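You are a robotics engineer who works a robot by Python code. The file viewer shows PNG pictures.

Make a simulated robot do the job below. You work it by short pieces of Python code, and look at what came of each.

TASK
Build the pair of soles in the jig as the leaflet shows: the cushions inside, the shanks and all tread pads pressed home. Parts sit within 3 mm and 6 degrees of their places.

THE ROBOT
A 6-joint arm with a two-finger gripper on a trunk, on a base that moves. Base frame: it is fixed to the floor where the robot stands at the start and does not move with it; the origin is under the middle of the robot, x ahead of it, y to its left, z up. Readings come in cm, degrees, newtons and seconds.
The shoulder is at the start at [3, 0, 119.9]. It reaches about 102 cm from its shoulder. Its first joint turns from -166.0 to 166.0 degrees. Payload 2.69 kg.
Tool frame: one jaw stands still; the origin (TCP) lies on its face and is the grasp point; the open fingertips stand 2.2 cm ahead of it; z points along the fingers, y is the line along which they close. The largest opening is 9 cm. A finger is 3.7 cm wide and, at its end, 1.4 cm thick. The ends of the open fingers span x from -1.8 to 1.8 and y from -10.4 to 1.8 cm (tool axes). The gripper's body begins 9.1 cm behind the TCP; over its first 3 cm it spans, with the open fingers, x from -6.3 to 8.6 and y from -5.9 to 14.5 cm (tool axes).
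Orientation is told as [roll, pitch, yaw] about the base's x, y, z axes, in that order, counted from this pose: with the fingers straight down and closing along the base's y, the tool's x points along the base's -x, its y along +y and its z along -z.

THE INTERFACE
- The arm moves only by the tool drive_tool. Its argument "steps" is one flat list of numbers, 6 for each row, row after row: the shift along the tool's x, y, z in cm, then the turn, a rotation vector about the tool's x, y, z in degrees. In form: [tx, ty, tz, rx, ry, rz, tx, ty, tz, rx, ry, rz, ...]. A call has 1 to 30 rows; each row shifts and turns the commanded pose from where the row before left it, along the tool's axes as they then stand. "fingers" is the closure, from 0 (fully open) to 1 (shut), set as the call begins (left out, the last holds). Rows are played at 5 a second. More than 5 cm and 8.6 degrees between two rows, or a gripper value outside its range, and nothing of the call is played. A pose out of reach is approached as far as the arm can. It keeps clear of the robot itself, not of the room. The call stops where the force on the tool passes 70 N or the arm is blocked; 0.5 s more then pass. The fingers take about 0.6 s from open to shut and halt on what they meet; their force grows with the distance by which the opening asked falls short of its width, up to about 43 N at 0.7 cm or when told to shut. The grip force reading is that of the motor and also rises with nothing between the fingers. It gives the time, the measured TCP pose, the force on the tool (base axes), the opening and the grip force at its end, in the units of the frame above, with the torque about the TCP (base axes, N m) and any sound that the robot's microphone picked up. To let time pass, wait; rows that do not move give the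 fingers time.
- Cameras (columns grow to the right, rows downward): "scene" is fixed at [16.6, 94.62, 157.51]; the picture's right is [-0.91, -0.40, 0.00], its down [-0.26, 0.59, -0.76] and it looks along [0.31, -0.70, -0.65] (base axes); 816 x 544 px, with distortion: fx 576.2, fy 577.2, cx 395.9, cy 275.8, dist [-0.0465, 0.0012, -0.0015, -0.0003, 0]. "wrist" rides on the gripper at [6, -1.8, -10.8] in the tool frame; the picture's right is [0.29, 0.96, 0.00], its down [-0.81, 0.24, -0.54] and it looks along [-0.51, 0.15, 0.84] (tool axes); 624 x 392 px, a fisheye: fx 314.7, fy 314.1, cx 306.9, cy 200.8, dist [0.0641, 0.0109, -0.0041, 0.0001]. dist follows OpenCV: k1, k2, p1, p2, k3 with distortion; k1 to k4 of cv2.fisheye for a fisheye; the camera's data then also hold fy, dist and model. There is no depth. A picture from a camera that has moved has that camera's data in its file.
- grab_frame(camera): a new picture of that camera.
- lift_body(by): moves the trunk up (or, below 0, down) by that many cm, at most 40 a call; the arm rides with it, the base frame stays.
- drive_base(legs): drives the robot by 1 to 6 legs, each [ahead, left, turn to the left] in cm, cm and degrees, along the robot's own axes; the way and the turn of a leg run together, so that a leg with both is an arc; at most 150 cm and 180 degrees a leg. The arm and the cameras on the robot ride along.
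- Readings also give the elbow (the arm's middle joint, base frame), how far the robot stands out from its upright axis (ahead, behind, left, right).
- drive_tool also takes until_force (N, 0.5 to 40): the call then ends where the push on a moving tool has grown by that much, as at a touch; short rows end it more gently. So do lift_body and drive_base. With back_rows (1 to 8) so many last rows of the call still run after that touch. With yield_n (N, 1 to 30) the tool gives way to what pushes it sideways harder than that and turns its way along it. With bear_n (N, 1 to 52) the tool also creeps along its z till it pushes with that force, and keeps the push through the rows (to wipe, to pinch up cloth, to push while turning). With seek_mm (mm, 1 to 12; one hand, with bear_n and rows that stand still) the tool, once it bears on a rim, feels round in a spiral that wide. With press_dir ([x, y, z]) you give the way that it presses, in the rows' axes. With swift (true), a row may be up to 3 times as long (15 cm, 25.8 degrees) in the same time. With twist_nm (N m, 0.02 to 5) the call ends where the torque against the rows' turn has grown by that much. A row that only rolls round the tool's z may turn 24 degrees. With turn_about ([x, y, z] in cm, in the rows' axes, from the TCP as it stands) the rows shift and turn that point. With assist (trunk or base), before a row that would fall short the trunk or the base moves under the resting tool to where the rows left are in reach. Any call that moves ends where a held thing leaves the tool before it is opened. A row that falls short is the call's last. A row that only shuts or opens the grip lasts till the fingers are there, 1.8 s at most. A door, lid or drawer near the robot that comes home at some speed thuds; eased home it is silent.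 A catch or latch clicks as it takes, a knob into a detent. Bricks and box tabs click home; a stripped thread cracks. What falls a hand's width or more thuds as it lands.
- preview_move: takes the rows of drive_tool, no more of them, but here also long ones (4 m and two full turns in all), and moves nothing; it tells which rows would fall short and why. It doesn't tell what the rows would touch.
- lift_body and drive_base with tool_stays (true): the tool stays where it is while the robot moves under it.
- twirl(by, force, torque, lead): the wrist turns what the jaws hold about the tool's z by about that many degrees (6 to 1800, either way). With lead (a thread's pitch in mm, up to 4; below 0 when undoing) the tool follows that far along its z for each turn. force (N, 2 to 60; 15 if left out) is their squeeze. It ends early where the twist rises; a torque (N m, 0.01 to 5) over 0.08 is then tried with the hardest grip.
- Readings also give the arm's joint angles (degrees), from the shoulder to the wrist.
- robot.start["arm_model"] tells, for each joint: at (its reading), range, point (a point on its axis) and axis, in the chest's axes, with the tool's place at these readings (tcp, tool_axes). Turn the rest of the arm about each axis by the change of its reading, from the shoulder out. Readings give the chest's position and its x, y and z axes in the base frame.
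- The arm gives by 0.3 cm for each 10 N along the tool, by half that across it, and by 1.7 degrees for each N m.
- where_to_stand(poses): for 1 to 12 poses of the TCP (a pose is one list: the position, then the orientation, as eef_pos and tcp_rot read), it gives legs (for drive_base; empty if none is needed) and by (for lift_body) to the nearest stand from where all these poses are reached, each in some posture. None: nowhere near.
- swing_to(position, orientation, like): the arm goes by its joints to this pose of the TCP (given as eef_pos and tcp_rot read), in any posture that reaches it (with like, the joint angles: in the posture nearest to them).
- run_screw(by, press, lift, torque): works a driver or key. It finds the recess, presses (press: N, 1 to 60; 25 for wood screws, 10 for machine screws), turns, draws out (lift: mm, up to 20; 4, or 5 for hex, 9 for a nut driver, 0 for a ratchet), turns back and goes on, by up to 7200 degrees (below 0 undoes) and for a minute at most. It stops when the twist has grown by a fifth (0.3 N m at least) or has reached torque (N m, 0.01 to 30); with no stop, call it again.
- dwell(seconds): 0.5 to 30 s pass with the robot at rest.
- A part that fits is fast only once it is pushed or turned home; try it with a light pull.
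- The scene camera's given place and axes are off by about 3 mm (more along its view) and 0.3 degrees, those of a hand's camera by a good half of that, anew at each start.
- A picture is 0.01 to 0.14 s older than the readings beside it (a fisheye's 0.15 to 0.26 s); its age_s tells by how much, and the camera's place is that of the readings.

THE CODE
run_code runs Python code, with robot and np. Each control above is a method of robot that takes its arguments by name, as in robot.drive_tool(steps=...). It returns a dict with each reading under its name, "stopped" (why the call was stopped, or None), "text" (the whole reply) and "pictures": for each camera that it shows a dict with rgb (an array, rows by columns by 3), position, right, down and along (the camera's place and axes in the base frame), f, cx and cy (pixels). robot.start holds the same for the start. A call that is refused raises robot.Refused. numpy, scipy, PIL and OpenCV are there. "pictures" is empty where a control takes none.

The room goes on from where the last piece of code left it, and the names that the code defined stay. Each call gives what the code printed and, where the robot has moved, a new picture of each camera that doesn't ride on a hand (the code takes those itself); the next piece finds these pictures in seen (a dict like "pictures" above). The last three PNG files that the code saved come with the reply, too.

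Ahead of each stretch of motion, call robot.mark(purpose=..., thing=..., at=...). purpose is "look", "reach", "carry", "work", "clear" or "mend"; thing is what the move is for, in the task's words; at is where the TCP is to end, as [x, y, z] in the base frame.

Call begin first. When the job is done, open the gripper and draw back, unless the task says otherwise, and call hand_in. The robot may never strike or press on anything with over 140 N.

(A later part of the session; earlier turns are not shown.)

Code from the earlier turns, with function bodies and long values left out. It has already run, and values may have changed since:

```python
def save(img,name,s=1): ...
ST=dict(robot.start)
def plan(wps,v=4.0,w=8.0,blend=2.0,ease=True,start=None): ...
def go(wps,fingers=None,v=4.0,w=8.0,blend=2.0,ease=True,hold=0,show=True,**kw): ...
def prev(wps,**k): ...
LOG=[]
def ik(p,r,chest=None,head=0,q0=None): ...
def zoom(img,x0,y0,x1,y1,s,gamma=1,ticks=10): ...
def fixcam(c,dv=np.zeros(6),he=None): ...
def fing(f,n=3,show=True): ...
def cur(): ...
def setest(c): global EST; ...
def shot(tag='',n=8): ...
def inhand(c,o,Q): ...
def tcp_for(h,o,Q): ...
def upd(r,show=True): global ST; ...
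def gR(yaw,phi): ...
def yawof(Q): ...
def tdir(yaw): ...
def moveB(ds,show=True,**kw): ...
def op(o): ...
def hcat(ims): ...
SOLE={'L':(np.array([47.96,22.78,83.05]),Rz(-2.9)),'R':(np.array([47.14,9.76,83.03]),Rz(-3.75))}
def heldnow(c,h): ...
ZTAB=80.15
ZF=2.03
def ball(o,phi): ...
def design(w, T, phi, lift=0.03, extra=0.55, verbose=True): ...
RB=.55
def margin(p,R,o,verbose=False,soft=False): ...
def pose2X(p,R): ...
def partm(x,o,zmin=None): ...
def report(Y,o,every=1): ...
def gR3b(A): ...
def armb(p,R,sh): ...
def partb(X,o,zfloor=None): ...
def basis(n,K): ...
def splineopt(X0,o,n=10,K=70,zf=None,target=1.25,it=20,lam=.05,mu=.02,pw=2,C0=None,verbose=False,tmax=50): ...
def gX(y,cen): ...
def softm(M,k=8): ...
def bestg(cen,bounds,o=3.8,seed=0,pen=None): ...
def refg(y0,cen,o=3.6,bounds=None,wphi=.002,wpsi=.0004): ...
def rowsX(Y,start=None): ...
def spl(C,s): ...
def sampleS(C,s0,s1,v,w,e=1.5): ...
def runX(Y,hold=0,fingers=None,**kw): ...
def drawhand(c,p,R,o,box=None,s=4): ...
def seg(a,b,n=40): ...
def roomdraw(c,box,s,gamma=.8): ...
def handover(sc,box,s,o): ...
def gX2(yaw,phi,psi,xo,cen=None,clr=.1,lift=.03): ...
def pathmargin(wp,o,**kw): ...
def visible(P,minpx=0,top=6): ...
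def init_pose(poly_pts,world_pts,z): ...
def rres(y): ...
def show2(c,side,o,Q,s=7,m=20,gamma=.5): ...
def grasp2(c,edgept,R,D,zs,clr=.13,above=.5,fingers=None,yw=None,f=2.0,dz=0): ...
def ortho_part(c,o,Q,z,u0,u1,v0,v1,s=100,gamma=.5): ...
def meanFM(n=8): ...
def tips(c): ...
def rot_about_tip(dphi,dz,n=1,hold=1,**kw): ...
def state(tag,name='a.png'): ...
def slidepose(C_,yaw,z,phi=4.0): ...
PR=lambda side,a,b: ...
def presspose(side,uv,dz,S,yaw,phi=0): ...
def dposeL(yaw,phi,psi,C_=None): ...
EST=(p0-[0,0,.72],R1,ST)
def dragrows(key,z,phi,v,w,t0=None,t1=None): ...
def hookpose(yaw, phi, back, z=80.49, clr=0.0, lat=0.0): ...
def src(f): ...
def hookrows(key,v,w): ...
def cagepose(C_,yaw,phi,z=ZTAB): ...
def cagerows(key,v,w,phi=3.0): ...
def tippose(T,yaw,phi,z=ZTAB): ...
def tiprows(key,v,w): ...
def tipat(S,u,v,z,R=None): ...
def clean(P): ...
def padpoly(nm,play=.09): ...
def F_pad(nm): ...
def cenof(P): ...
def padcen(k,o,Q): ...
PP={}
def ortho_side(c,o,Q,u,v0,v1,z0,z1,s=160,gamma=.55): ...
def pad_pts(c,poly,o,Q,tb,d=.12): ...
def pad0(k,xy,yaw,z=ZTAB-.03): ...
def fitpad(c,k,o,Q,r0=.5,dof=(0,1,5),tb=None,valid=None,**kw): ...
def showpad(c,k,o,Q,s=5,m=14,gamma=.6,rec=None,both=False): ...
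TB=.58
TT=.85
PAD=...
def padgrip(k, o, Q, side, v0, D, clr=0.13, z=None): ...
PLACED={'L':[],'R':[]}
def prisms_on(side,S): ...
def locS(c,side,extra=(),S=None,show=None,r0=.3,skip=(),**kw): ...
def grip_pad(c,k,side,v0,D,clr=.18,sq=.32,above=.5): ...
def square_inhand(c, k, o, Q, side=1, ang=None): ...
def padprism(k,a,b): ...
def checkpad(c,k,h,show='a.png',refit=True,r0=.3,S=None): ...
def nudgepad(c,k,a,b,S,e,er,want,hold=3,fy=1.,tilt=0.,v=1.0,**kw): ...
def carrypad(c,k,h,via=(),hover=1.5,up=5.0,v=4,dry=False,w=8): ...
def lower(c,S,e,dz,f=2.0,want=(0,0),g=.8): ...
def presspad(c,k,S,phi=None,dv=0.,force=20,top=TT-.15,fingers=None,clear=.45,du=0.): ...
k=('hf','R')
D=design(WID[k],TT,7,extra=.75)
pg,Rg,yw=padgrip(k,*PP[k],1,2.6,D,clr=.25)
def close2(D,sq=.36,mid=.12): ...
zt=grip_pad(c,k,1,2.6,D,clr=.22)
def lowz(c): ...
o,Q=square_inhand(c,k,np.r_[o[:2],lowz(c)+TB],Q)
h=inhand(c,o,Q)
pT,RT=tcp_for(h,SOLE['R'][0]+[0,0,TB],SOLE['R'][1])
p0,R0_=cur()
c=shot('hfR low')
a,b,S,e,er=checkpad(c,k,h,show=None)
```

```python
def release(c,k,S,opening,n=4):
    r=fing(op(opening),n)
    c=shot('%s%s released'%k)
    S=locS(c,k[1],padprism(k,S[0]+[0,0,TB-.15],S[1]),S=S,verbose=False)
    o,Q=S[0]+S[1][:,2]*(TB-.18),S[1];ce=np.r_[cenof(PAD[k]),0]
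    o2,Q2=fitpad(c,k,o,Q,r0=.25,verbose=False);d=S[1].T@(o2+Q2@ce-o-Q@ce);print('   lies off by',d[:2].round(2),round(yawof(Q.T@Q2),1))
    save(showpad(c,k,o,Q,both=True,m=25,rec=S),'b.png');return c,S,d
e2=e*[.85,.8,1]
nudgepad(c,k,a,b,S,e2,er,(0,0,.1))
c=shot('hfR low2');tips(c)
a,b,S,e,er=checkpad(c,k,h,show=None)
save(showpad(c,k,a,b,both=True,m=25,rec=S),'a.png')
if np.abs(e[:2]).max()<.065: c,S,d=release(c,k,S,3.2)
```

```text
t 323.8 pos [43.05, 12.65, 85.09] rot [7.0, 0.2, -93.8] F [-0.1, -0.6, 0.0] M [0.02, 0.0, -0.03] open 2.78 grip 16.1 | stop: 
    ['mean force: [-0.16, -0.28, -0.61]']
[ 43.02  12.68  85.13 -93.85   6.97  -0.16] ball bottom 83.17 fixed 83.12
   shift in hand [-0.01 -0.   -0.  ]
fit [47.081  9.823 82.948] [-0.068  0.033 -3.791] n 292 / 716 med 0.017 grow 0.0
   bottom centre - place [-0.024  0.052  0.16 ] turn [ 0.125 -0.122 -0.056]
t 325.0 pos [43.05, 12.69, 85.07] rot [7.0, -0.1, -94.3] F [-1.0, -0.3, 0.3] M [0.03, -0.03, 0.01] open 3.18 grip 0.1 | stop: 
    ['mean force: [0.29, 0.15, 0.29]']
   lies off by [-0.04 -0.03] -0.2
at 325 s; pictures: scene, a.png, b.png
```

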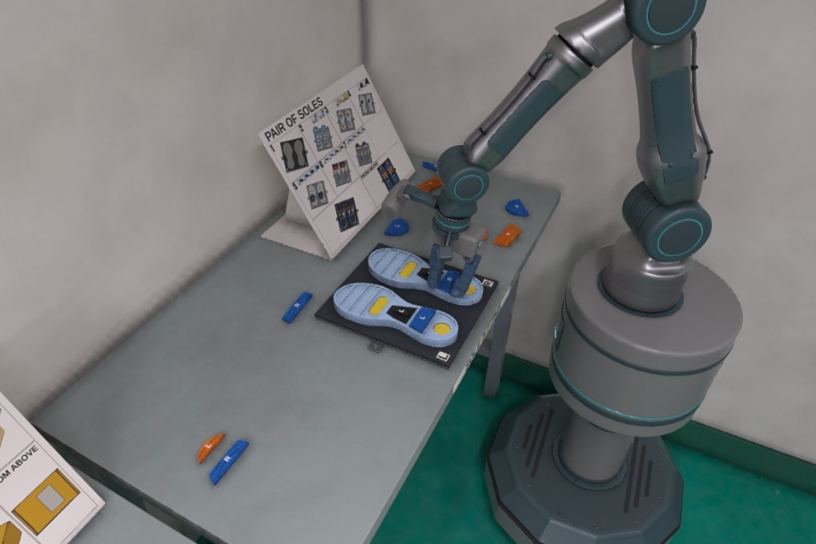

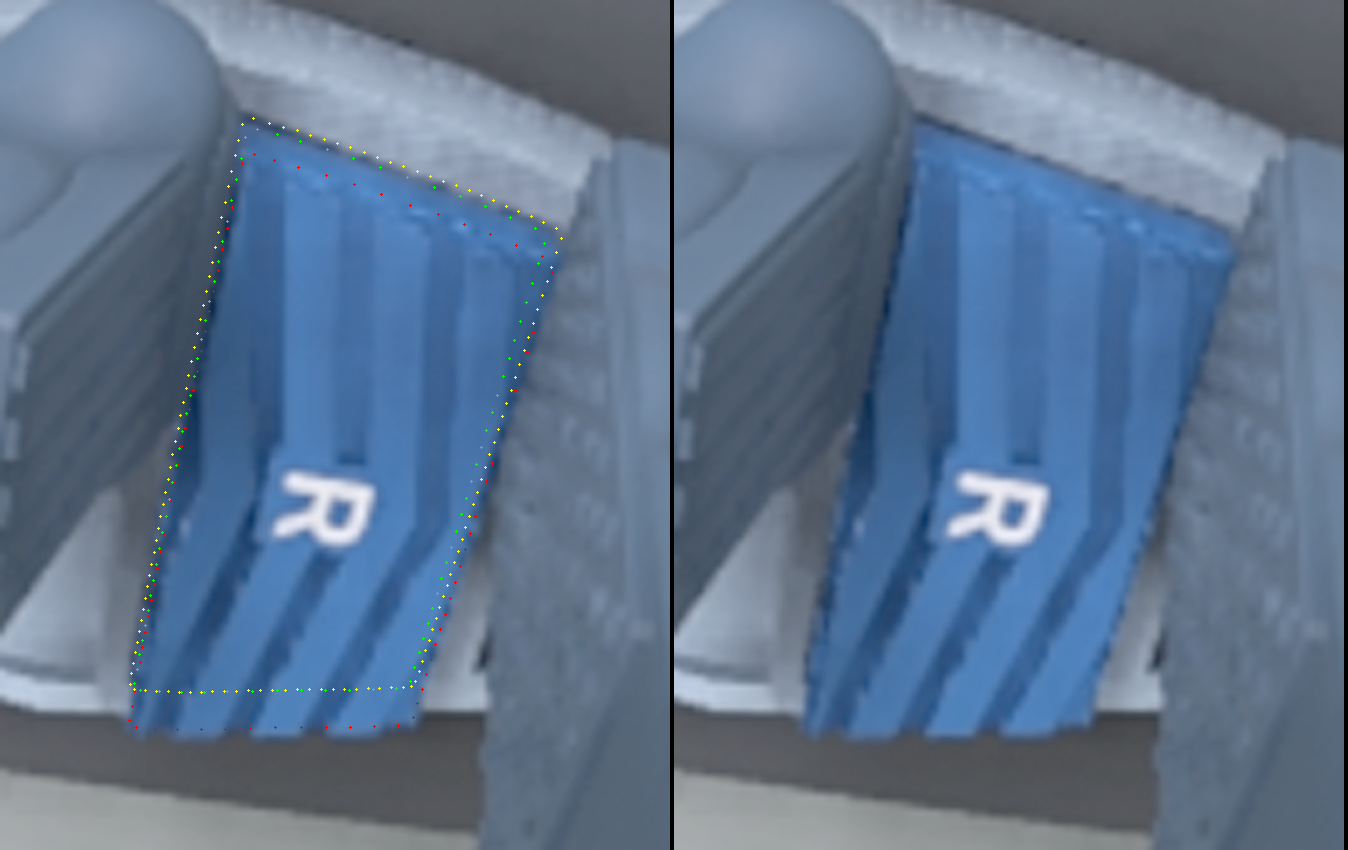

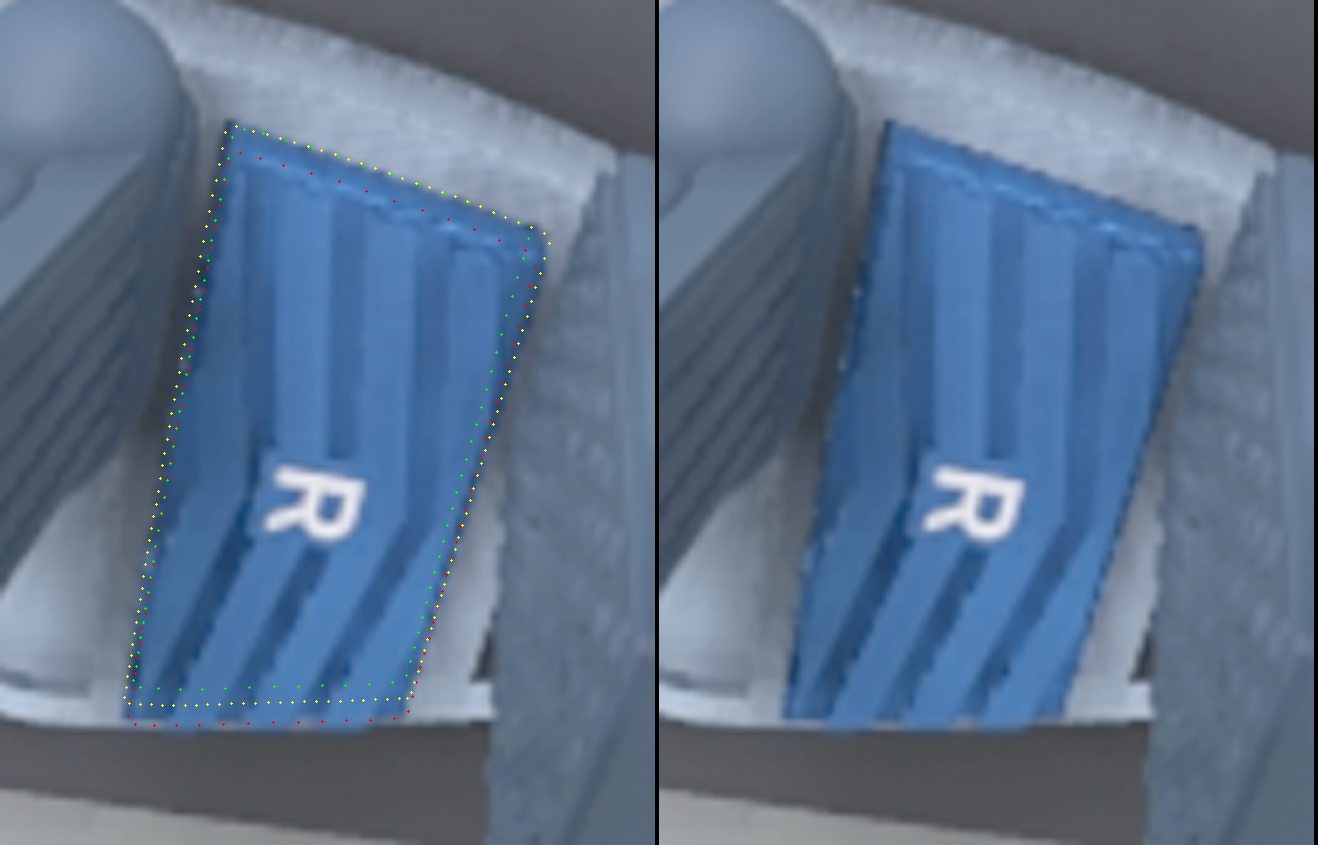

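```python
c,ok=presspad(c,k,S,top=TT-.05)
S=locS(c,'R',padprism(k,S[0]+[0,0,TB-.3],S[1]),S=S)
o,Q=S[0]+S[1][:,2]*(TB-.3),S[1]
save(showpad(c,k,o,Q,both=True,m=25,rec=S),'b.png')
```

```text
t 326.5 pos [40.98, 10.72, 86.21] rot [7.0, 0.0, -94.3] F [0.1, -0.2, -0.8] M [-0.02, 0.01, 0.0] open 3.18 grip 0.1 | stop: 
t 328.1 pos [41.07, 10.66, 85.63] rot [7.3, 0.1, -94.4] F [-1.6, -0.7, 18.6] M [-0.08, 0.01, 0.0] open 3.18 grip 0.0 | stop: 
    ['mean force: [-0.95, -0.43, 14.14]', 'heard: snap']
   tip in sole frame [-5.63  0.38  0.65] SNAP
fit [46.861  9.93  83.101] [-0.279  0.137 -3.721] n 419 / 716 med 0.017 grow 0.0
at 328 s; pictures: scene, b.png
```

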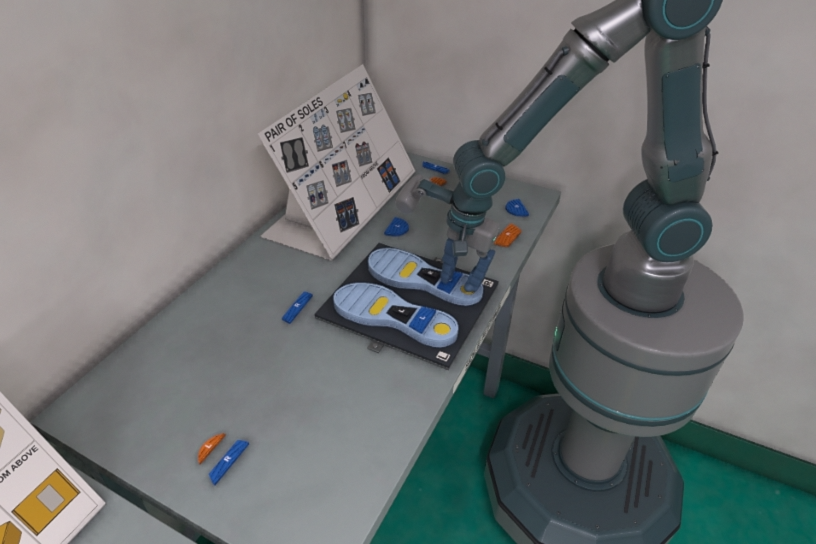

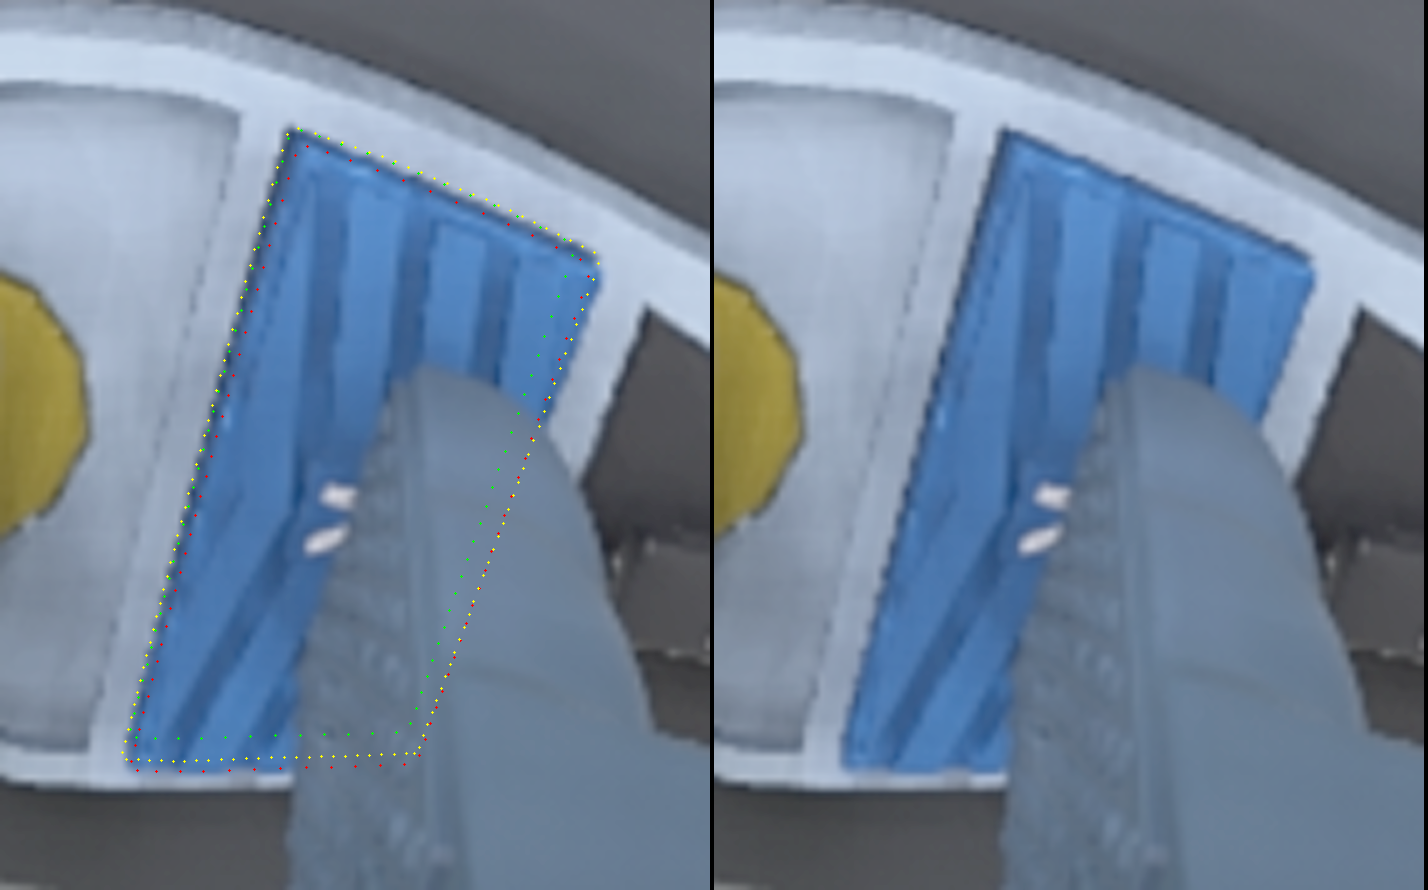

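```python
PLACED['R'].append('hf')
def padgripV(k,o,Q,side,u0,D,clr=.13,z=None,dy=0):
    # closing along v; side +1: fixed jaw on the +v side
    P=PAD[k];v=P[:,1].max() if side>0 else P[:,1].min();yw=(yawof(Q)+(0 if side>0 else 180)+dy+180)%360-180
    e=o+Q@[u0,v,0];g=e+tdir(yw)*(clr-D['hf']);return np.r_[g[:2],(ZTAB if z is None else z)+D['Hpre']],gR(yw,D['phi']),yw
for kk in [('heel','R'),('heel','L')]:
    w=np.ptp(PAD[kk][:,1])
    for ph_ in (3,4.5,6):
        D=design(w,.6,ph_,extra=.75)
        for side in (1,-1):
            p,R,yw=padgripV(kk,*PP[kk],side,-8.5,D);print(kk,side,ph_,p.round(1),round(yw),ik(p,R)[0].round(0),end=' | ');margin(p,R,D['pre'],True)
k=('heel','R');c_=fixcam(LOG[76]);o,Q=PP[k]
save(ortho_part(c_,o,Q,-.1,-12.5,-6.5,-3.8,4.2,s=120),'a.png')
```

```text
{'w': 6.63, 'T': 0.6, 'phi': 3.0, 'o': 6.55, 'pre': 7.3, 'H': 2.06, 'Hpre': 2.03, 'hf': 0.08, 'tip': 0.03, 'ballb': 0.3}
('heel', 'R') 1 3 [ 37.9 -27.7  82.2] -145 [ 33.  16.   0. 133.  -2.  29. 114.] | leaflet 23.8 (block), back 40.2 (block), right 0.2 (block), strut 22.8 (fixed), table 9.0 (fixed) reach 38.6
('heel', 'R') -1 3 [ 34.  -22.2  82.2] 35 [ 31.  12.   0. 139.   2.  32. -68.] | leaflet 23.9 (mov), back 46.7 (mov), right 11.2 (mov), strut 22.4 (mov), table 9.0 (fixed) reach 34.8
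{'w': 6.63, 'T': 0.6, 'phi': 4.5, 'o': 6.6, 'pre': 7.35, 'H': 2.05, 'Hpre': 2.02, 'hf': 0.11, 'tip': 0.03, 'ballb': 0.12}
('heel', 'R') 1 4.5 [ 37.9 -27.7  82.2] -145 [ 33.  15.   0. 134.  -4.  27. 115.] | leaflet 24.1 (block), back 40.4 (block), right 0.5 (block), strut 22.9 (fixed), table 9.0 (fixed) reach 38.0
('heel', 'R') -1 4.5 [ 34.  -22.2  82.2] 35 [ 31.  13.   0. 138.   3.  33. -69.] | leaflet 23.8 (mov), back 46.7 (mov), right 11.1 (mov), strut 22.2 (mov), table 9.0 (fixed) reach 35.4
{'w': 6.63, 'T': 0.6, 'phi': 6.0, 'o': 6.6, 'pre': 7.35, 'H': 2.14, 'Hpre': 2.02, 'hf': 0.16, 'tip': 0.13, 'ballb': 0.03}
('heel', 'R') 1 6 [ 37.8 -27.6  82.2] -145 [ 32.  15.   0. 135.  -5.  25. 117.] | leaflet 24.3 (block), back 40.7 (block), right 0.8 (block), strut 22.9 (fixed), table 8.9 (body) reach 37.4
('heel', 'R') -1 6 [ 34.  -22.3  82.2] 35 [ 32.  13.   0. 137.   4.  35. -70.] | leaflet 23.9 (mov), back 46.7 (mov), right 10.8 (cam), strut 22.1 (mov), table 8.9 (body) reach 36.0
{'w': 6.63, 'T': 0.6, 'phi': 3.0, 'o': 6.55, 'pre': 7.3, 'H': 2.06, 'Hpre': 2.03, 'hf': 0.08, 'tip': 0.03, 'ballb': 0.3}
('heel', 'L') 1 3 [60.6 -1.7 82.2] 4 [ -3.  34.   0. 101.   4.  45.  -4.] | leaflet 2.8 (mov), back 23.7 (block), right 32.2 (mov), strut 3.5 (mov), table 9.0 (fixed) reach 55.7
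('heel', 'L') -1 3 [61.  -8.4 82.2] -176 [  3.  34.   0. 101.  -1.  45. 172.] | leaflet 3.1 (fixed), back 19.5 (cam), right 20.8 (block), strut 3.7 (fixed), table 9.0 (fixed) reach 55.9
{'w': 6.63, 'T': 0.6, 'phi': 4.5, 'o': 6.6, 'pre': 7.35, 'H': 2.05, 'Hpre': 2.02, 'hf': 0.11, 'tip': 0.03, 'ballb': 0.12}
('heel', 'L') 1 4.5 [60.6 -1.7 82.2] 4 [ -2.  34.   0. 101.   6.  46.  -6.] | leaflet 2.7 (mov), back 23.7 (block), right 32.0 (mov), strut 3.4 (mov), table 9.0 (fixed) reach 55.7
('heel', 'L') -1 4.5 [61.  -8.4 82.2] -176 [  3.  34.   0. 101.  -1.  45. 172.] | leaflet 3.1 (fixed), back 19.5 (cam), right 21.1 (block), strut 3.7 (fixed), table 9.0 (fixed) reach 55.9
{'w': 6.63, 'T': 0.6, 'phi': 6.0, 'o': 6.6, 'pre': 7.35, 'H': 2.14, 'Hpre': 2.02, 'hf': 0.16, 'tip': 0.13, 'ballb': 0.03}
('heel', 'L') 1 6 [60.6 -1.8 82.2] 4 [ -2.  34.   0. 101.   8.  46.  -8.] | leaflet 2.7 (mov), back 23.6 (block), right 32.1 (mov), strut 3.3 (mov), table 8.9 (body) reach 55.7
('heel', 'L') -1 6 [61.  -8.3 82.2] -176 [  3.  34.   0. 101.  -2.  45. 172.] | leaflet 3.1 (fixed), back 19.6 (cam), right 21.5 (block), strut 3.7 (fixed), table 8.9 (body) reach 55.8
at 328 s; pictures: a.png
```

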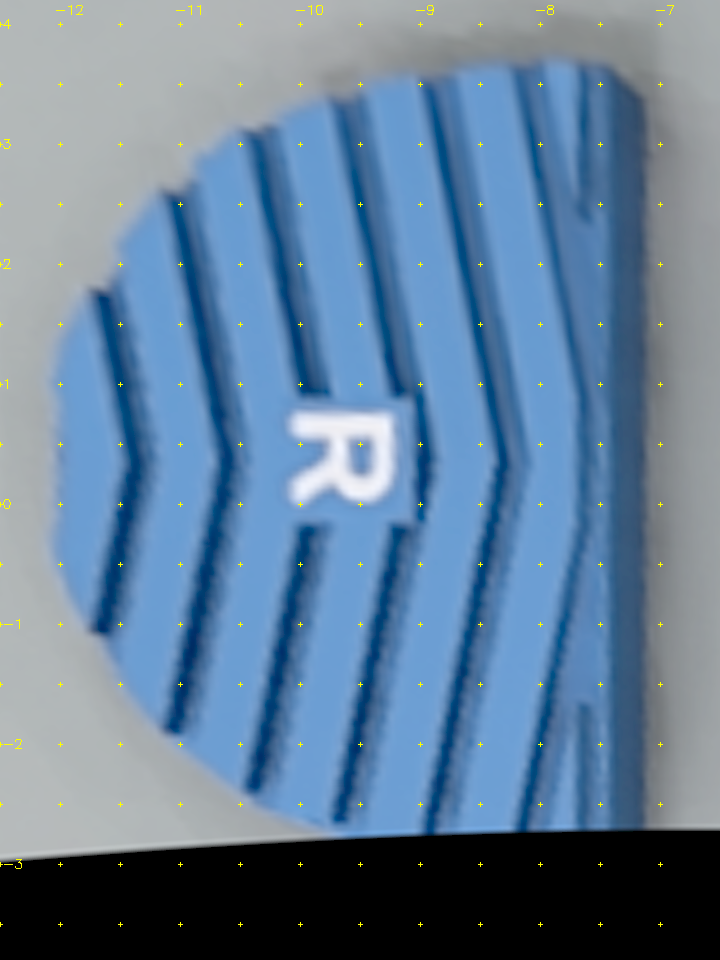

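```python
def unload():
    # after a press the commanded pose lies below the measured one
    global EST
    p,R=cur();EST=(p-[0,0,.03*max(ST['wrist_force'][2],0)],R,ST);return cur()
k=('heel','R');D=design(np.ptp(PAD[k][:,1]),.6,6.5,extra=.8)
PP[k]=(PP[k][0]+[.3,.25,0],PP[k][1])
pg,Rg,yw=padgripV(k,*PP[k],1,-8.85,D,clr=.25);print(pg,yw);margin(pg-[.3,.25,0],Rg,D['pre'],True)
robot.mark(purpose='reach',thing='R heel tread pad',at=[float(x) for x in pg.round(1)])
p0,R0_=unload()
wp=[(p0+[0,0,3.6],R0_),(pg+[0,7,5.0],Rg),(pg+[0,.7,2.0],Rg)];prev(wp,v=4.5);print(pathmargin(wp,D['pre'],v=4.5))
go(wp,fingers=op(D['pre']),v=4.5,blend=2,hold=4)
c=shot('heelR hover');tips(c)
o,Q=fitpad(c,k,*PP[k]);print(padcen(k,o,Q)-padcen(k,*PP[k]));PP[k]=(o,Q)
save(zoom(c['rgb'],0,0,624,392,2,.6,0),'w.png');save(showpad(c,k,o,Q,both=True),'a.png')
```

```text
{'w': 6.63, 'T': 0.6, 'phi': 6.5, 'o': 6.59, 'pre': 7.39, 'H': 2.21, 'Hpre': 2.03, 'hf': 0.18, 'tip': 0.19, 'ballb': 0.03}
[ 38.469 -27.255  82.178] -144.83502809962533
leaflet 24.0 (block), back 40.5 (block), right 1.0 (block), strut 22.6 (fixed), table 8.9 (body) reach 37.4
11 every row is in reach
[9.  9.  9.  9.  9.  9.  9.  9.  6.9 3.3 2. ]
t 331.9 pos [38.75, -26.49, 83.88] rot [6.7, -0.3, -144.4] F [0.1, 0.7, -0.2] M [0.02, -0.01, 0.03] open 7.34 grip 0.1 | stop: 
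    ['mean force: [-0.1, -0.07, -0.19]']
[  38.71  -26.59   83.85 -144.39    6.6     0.31] ball bottom 81.79 fixed 81.83
fit [ 36.696 -24.347  80.7  ] [   0.       0.    -144.917] n 153 / 166 med 0.014 grow 0.0
[-0.238 -0.161  0.   ]
at 332 s; pictures: scene, w.png, a.png
```

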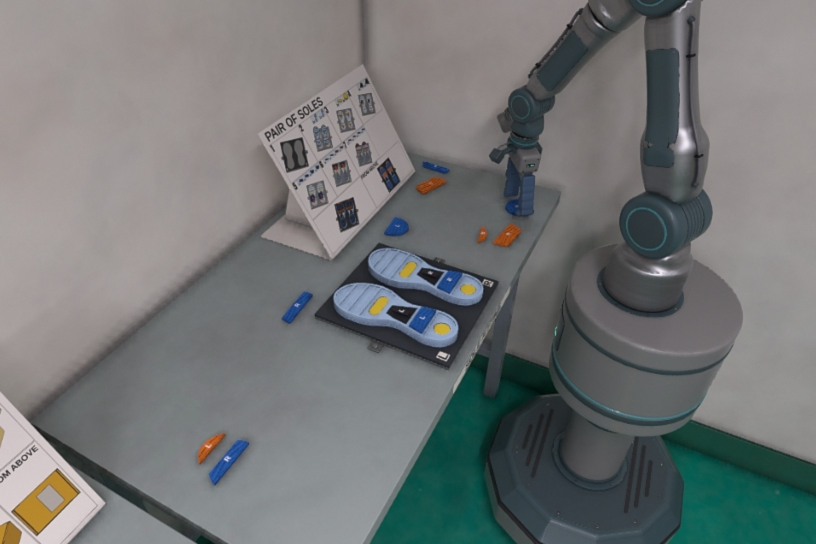

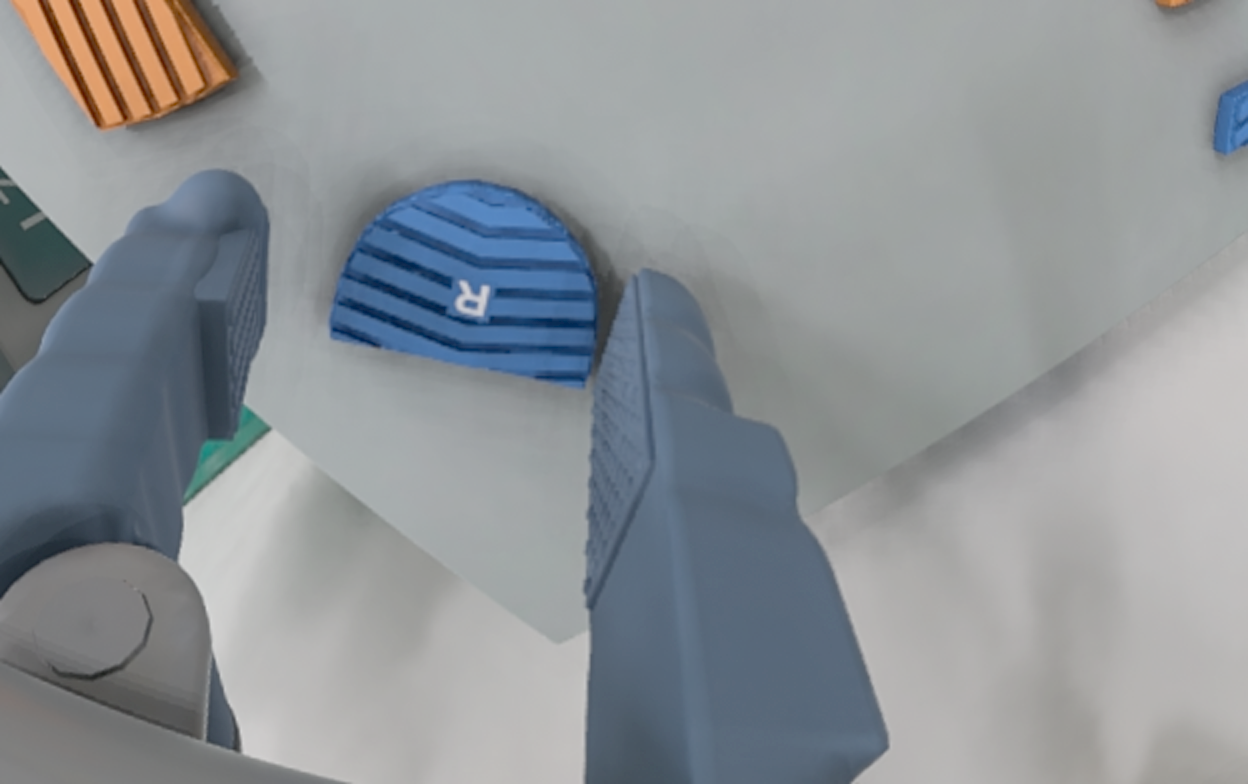

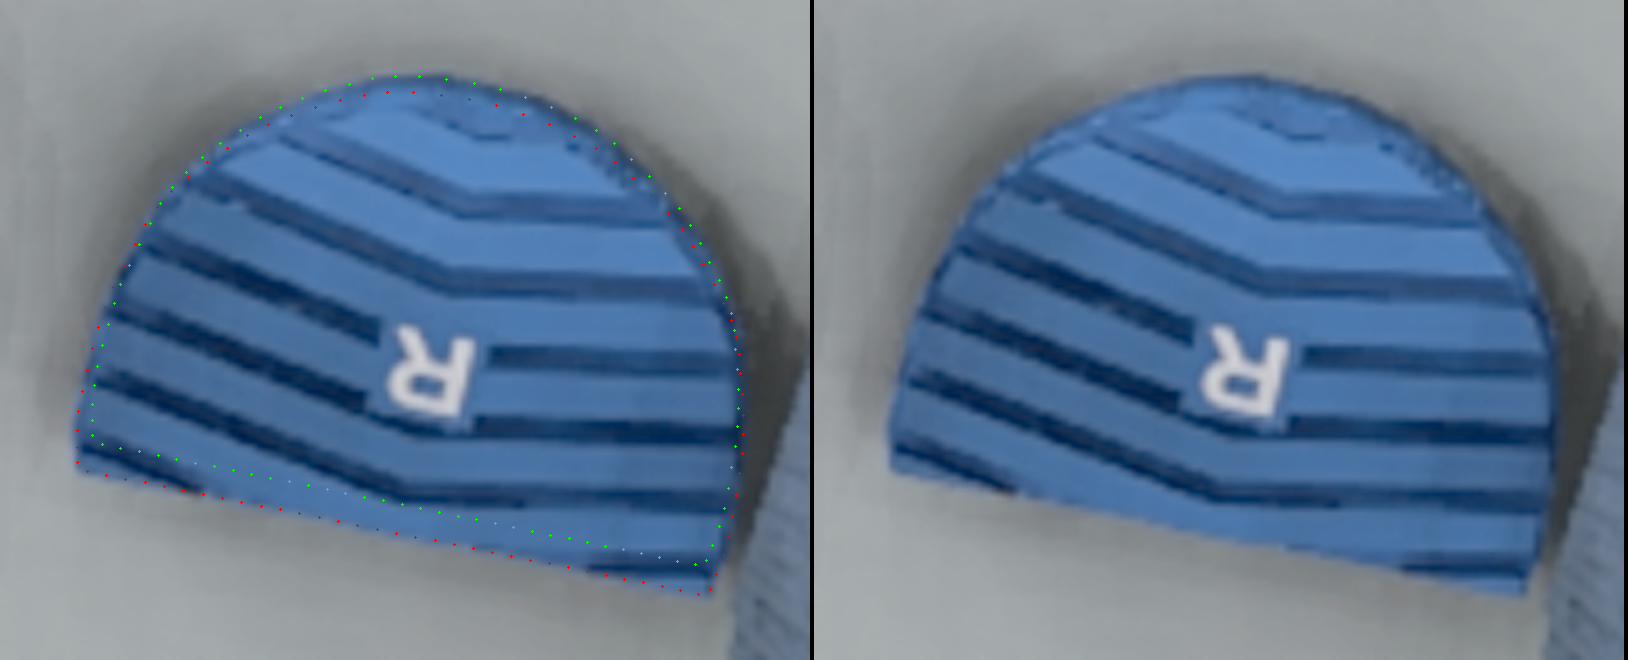

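```python
def touch_at(c,pg,Rg,D,above=.5,lat_first=True):
    setest(c)
    rows=plan([(np.r_[pg[:2],max(pg[2]+1.05,min(c['p'][2]-.4,pg[2]+1.6))],Rg),(pg+[0,0,above],Rg)],v=1.2,blend=.25)
    n=int((above+.45)/.15);rows=np.vstack([rows,np.tile(np.r_[Rg.T@[0,0,-.15],0,0,0],(n,1))])
    r=upd(robot.drive_tool(steps=[float(x) for x in rows.ravel()],until_force=2.0))
    zt=r['eef_pos'][2]-D['Hpre'];print('   touch at',round(zt,2));return zt
pg,Rg,yw=padgripV(k,*PP[k],1,-8.85,D,clr=.22);margin(pg,Rg,D['pre'],True)
zt=touch_at(c,pg,Rg,D)
if abs(zt-ZTAB)<.25:
    r=close2(D)
    c=shot('heelR grip');tips(c);o,Q=PP[k]
    o,Q=fitpad(c,k,np.r_[(o+tdir(yw)*.2)[:2],lowz(c)+TB],Q,r0=.3);h=inhand(c,o,Q);print(h[0])
    save(showpad(c,k,o,Q,both=True,m=25,s=4),'a.png')
```

```text
leaflet 24.0 (block), back 40.4 (block), right 1.1 (block), strut 22.6 (fixed), table 8.9 (body) reach 37.4
t 334.2 pos [38.2, -27.37, 82.26] rot [6.4, 0.2, -144.9] F [0.3, -0.2, 0.4] M [-0.02, -0.02, 0.04] open 7.34 grip 0.0 | stop: stopped in row 9: the force on the tool changed by as much as was aske
   touch at 80.23
t 334.9 pos [38.14, -27.33, 82.27] rot [6.3, 0.2, -144.9] F [0.8, -1.4, 1.0] M [-0.02, 0.01, -0.03] open 6.74 grip 0.0 | stop: 
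    ['mean force: [-0.2, -0.01, 0.34]']
t 336.1 pos [38.04, -27.32, 82.32] rot [6.3, 0.2, -144.9] F [1.1, 0.7, 1.1] M [-0.02, 0.01, 0.0] open 6.51 grip 19.8 | stop: 
    ['mean force: [-0.1, -0.05, 0.3]']
[  38.05  -27.39   82.32 -144.92    6.24   -0.23] ball bottom 80.16 fixed 80.3
fit [ 36.554 -24.498  80.742] [   0.       0.    -145.057] n 145 / 166 med 0.021 grow 0.0
[-8.932 -3.679  1.146]
at 336 s; pictures: scene, a.png
```

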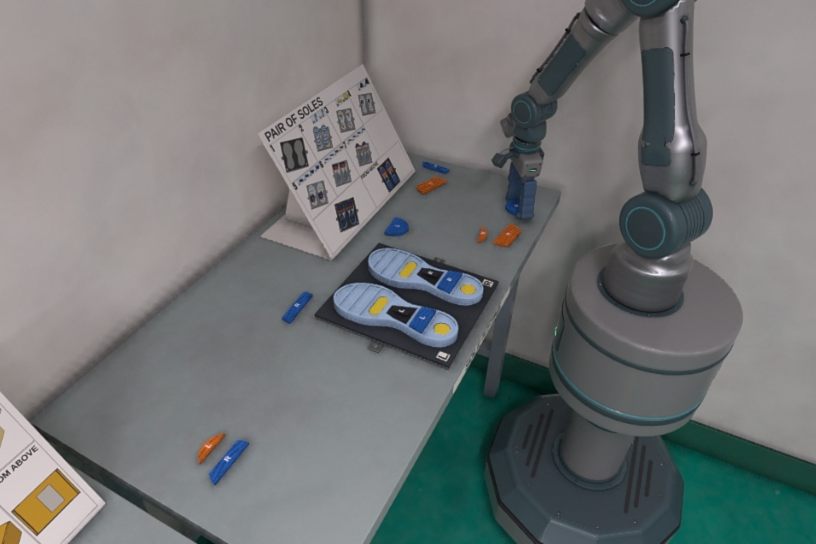

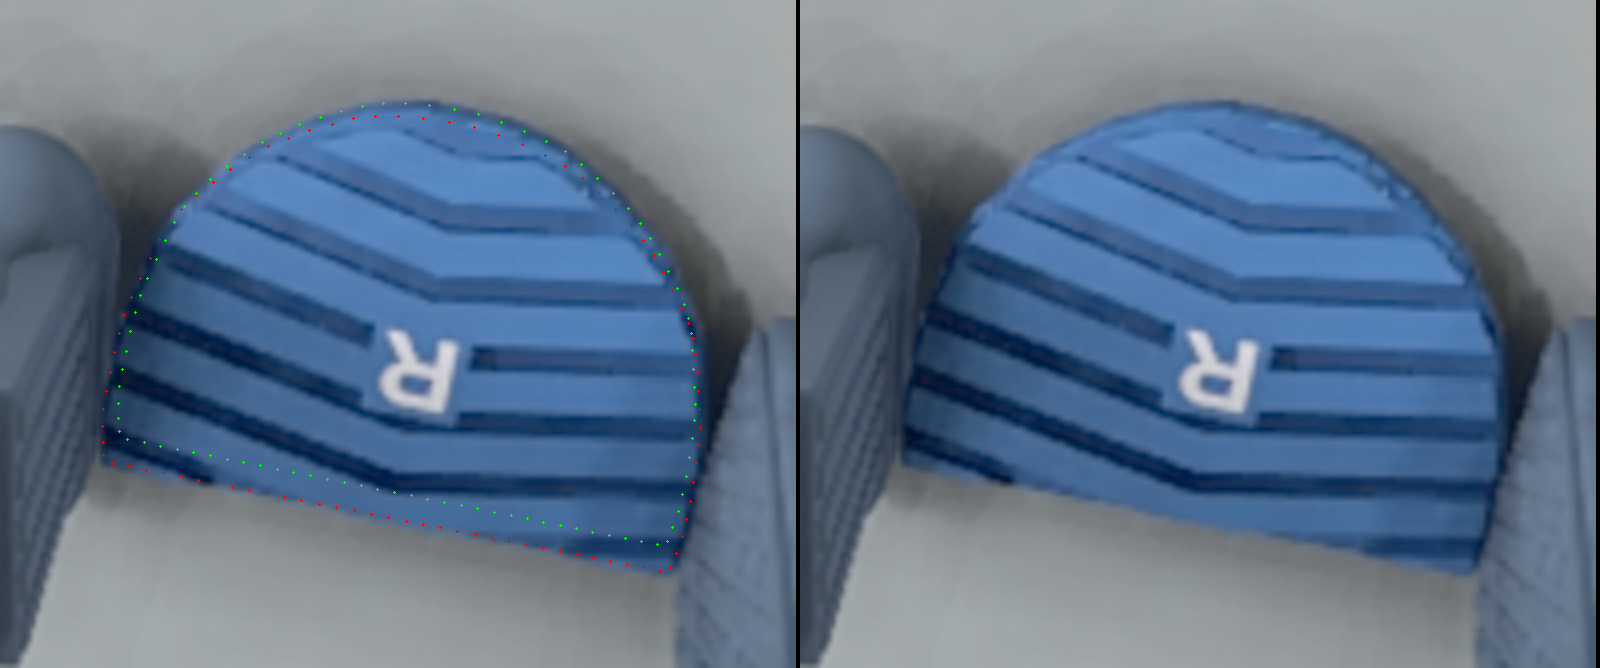

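```python
pT,RT=tcp_for(h,SOLE['R'][0]+[0,0,TB],SOLE['R'][1])
robot.mark(purpose='carry',thing='R heel tread pad',at=[float(x) for x in pT.round(1)])
setest(c);p0,R0_=cur()
go([(p0+[0,.6,2.0],R0_)],v=1.5,hold=3)
c2=shot('heelR lifted');a,b=heldnow(c2,h);a2,b2=fitpad(c2,k,a,b,r0=.3);ce=np.r_[cenof(PAD[k]),0];d=b.T@(a2+b2@ce-a-b@ce);print(d,yawof(b.T@b2))
save(hcat([zoom(c['rgb'],130,70,340,220,4,.6,0),zoom(c2['rgb'],130,70,340,220,4,.6,0)]),'c.png')
if np.abs(d).max()<.06 and ST['grip_force']>10:
    carrypad(c2,k,h,via=[(p0+[1,7,5.5],gR(-125,6.5))],up=3.5,hover=1.5)
    c=shot('heelR over');tips(c)
    a,b,S,e,er=checkpad(c,k,h,r0=.5)
    save(showpad(c,k,a,b,both=True,m=25,rec=S,s=4),'b.png')
```

```text
t 337.4 pos [38.12, -26.95, 84.27] rot [6.3, 0.2, -144.9] F [-0.5, -0.2, -0.5] M [0.01, 0.01, 0.01] open 6.51 grip 19.3 | stop: 
    ['mean force: [0.07, 0.13, 0.01]']
fit [ 36.68  -24.03   82.701] [  -0.039    0.014 -145.127] n 144 / 166 med 0.015 grow 0.0
[-0.011  0.016  0.   ] -0.05569685750925489
20 every row is in reach
[38.4 13.9 86.7 -3.7  6.2 -0.2] margins [1.8 4.3 7.7 9.  9.  9.  9.  9.  9.  9.  9.  9.  9.  9.  9.  9.  9.  9.  9.  9. ]
t 343.0 pos [38.48, 14.1, 86.57] rot [5.8, 0.3, -4.1] F [0.1, 0.0, -0.3] M [0.03, -0.03, 0.03] open 6.51 grip 19.8 | stop: 
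    ['mean force: [0.12, 0.04, -0.16]']
[38.44 14.17 86.53 -4.12  5.78 -0.33] ball bottom 84.43 fixed 84.51
   shift in hand [-0.05  0.03  0.  ]
fit [46.847  9.764 83.05 ] [-0.396 -0.015 -3.824] n 387 / 641 med 0.027 grow 0.0
   bottom centre - place [0.179 0.331 1.359] turn [-0.062  0.111 -0.436]
at 343 s; pictures: scene, c.png, a.png, b.png
```

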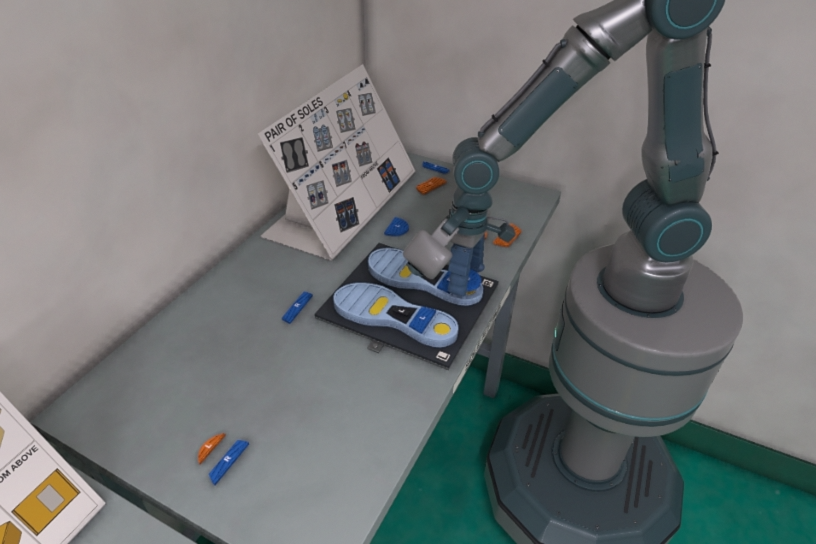

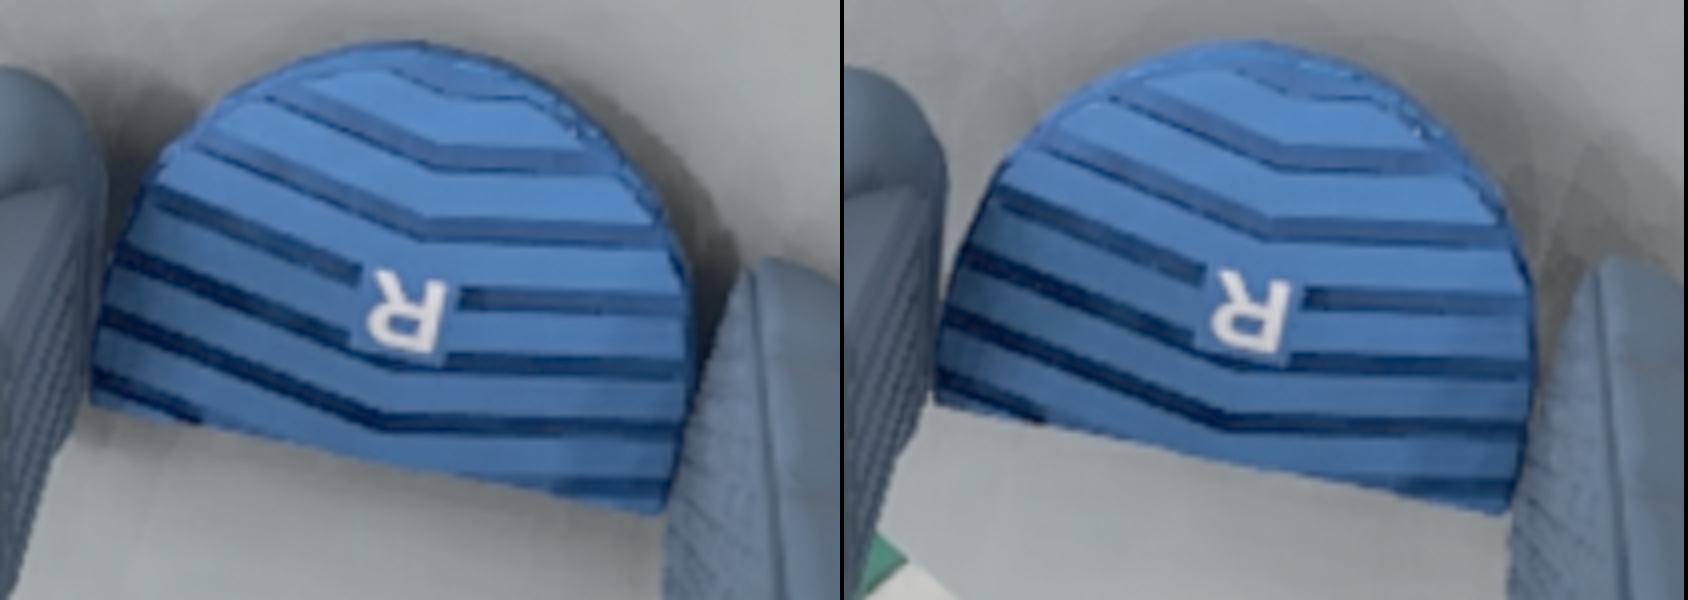

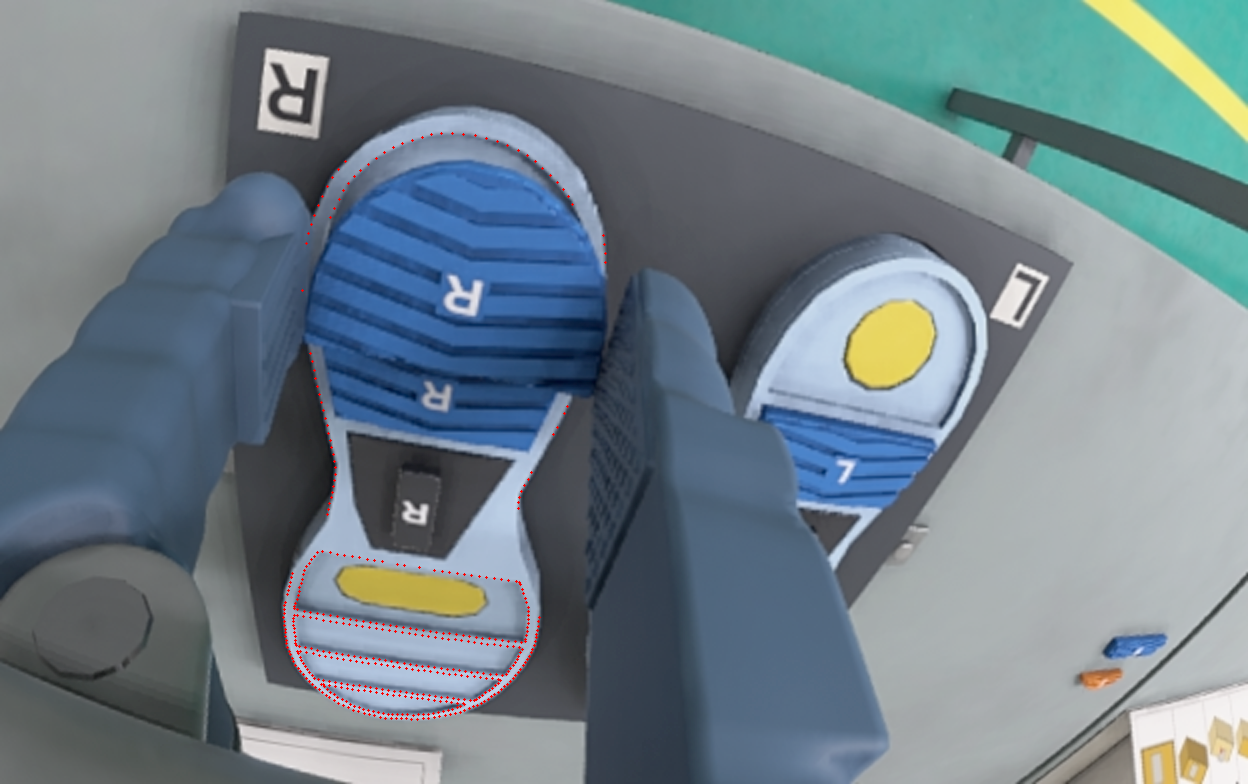

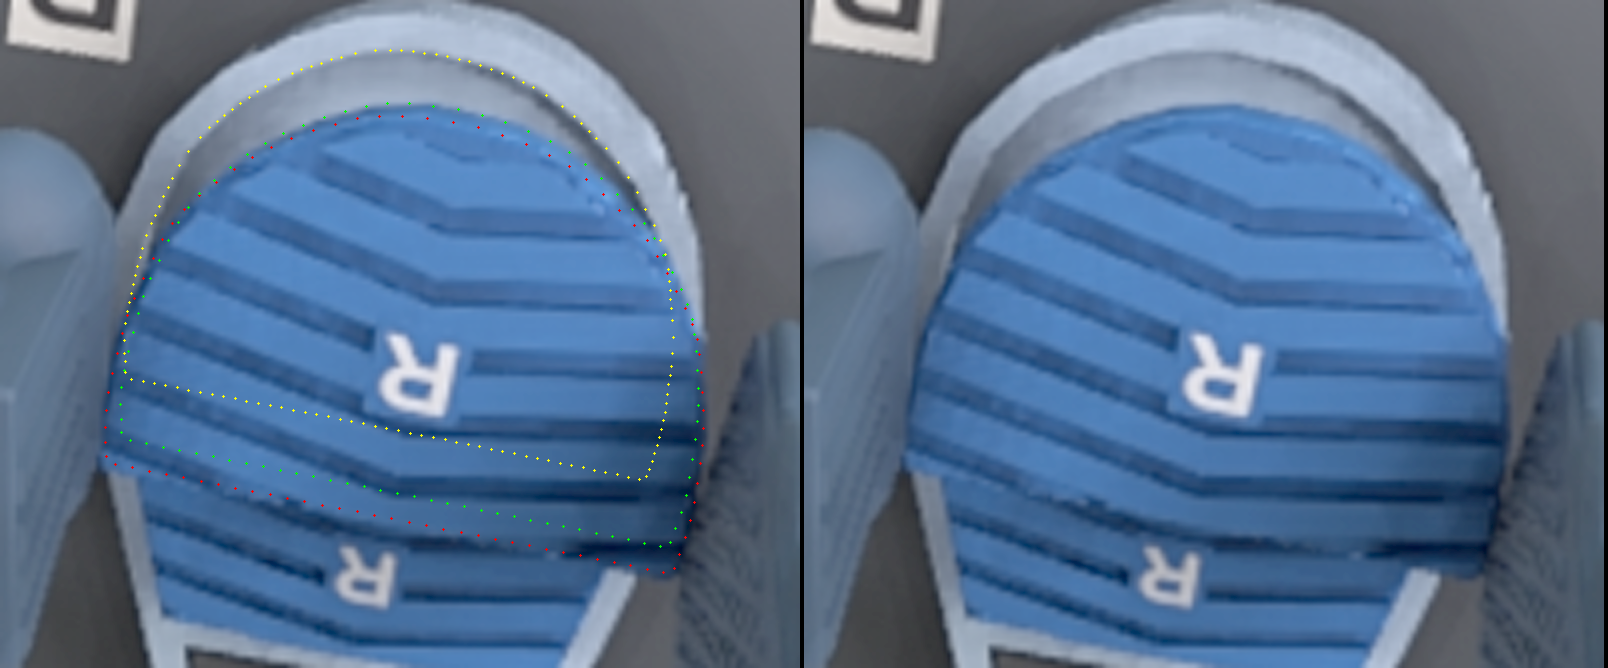

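```python
a,b,S,e,er=checkpad(c,k,h,show=None,refit=False,S=S)
nudgepad(c,k,a,b,S,e,er,(0,0,.45),tilt=1)
c=shot('heelR low');tips(c)
a,b,S,e,er=checkpad(c,k,h,show=None,refit=False,S=S)
save(showpad(c,k,a,b,both=True,m=25,rec=S,s=4),'b.png')
```

```text
fit [46.845  9.767 83.062] [-0.421  0.042 -3.837] n 407 / 641 med 0.026 grow 0.0
   bottom centre - place [0.226 0.296 1.339] turn [-0.037  0.054 -0.424]
t 344.0 pos [38.18, 13.72, 85.76] rot [5.8, 0.3, -3.7] F [0.0, 0.6, 0.6] M [0.04, 0.0, 0.0] open 6.51 grip 19.9 | stop: 
    ['mean force: [0.09, -0.11, -0.34]']
[38.11 13.73 85.68 -3.68  5.75 -0.35] ball bottom 83.59 fixed 83.66
fit [46.803  9.819 83.079] [-0.47   0.052 -3.865] n 374 / 641 med 0.032 grow 0.0
   bottom centre - place [-0.009 -0.217  0.469] turn [-0.021  0.061  0.046]
at 344 s; pictures: scene, b.png
```

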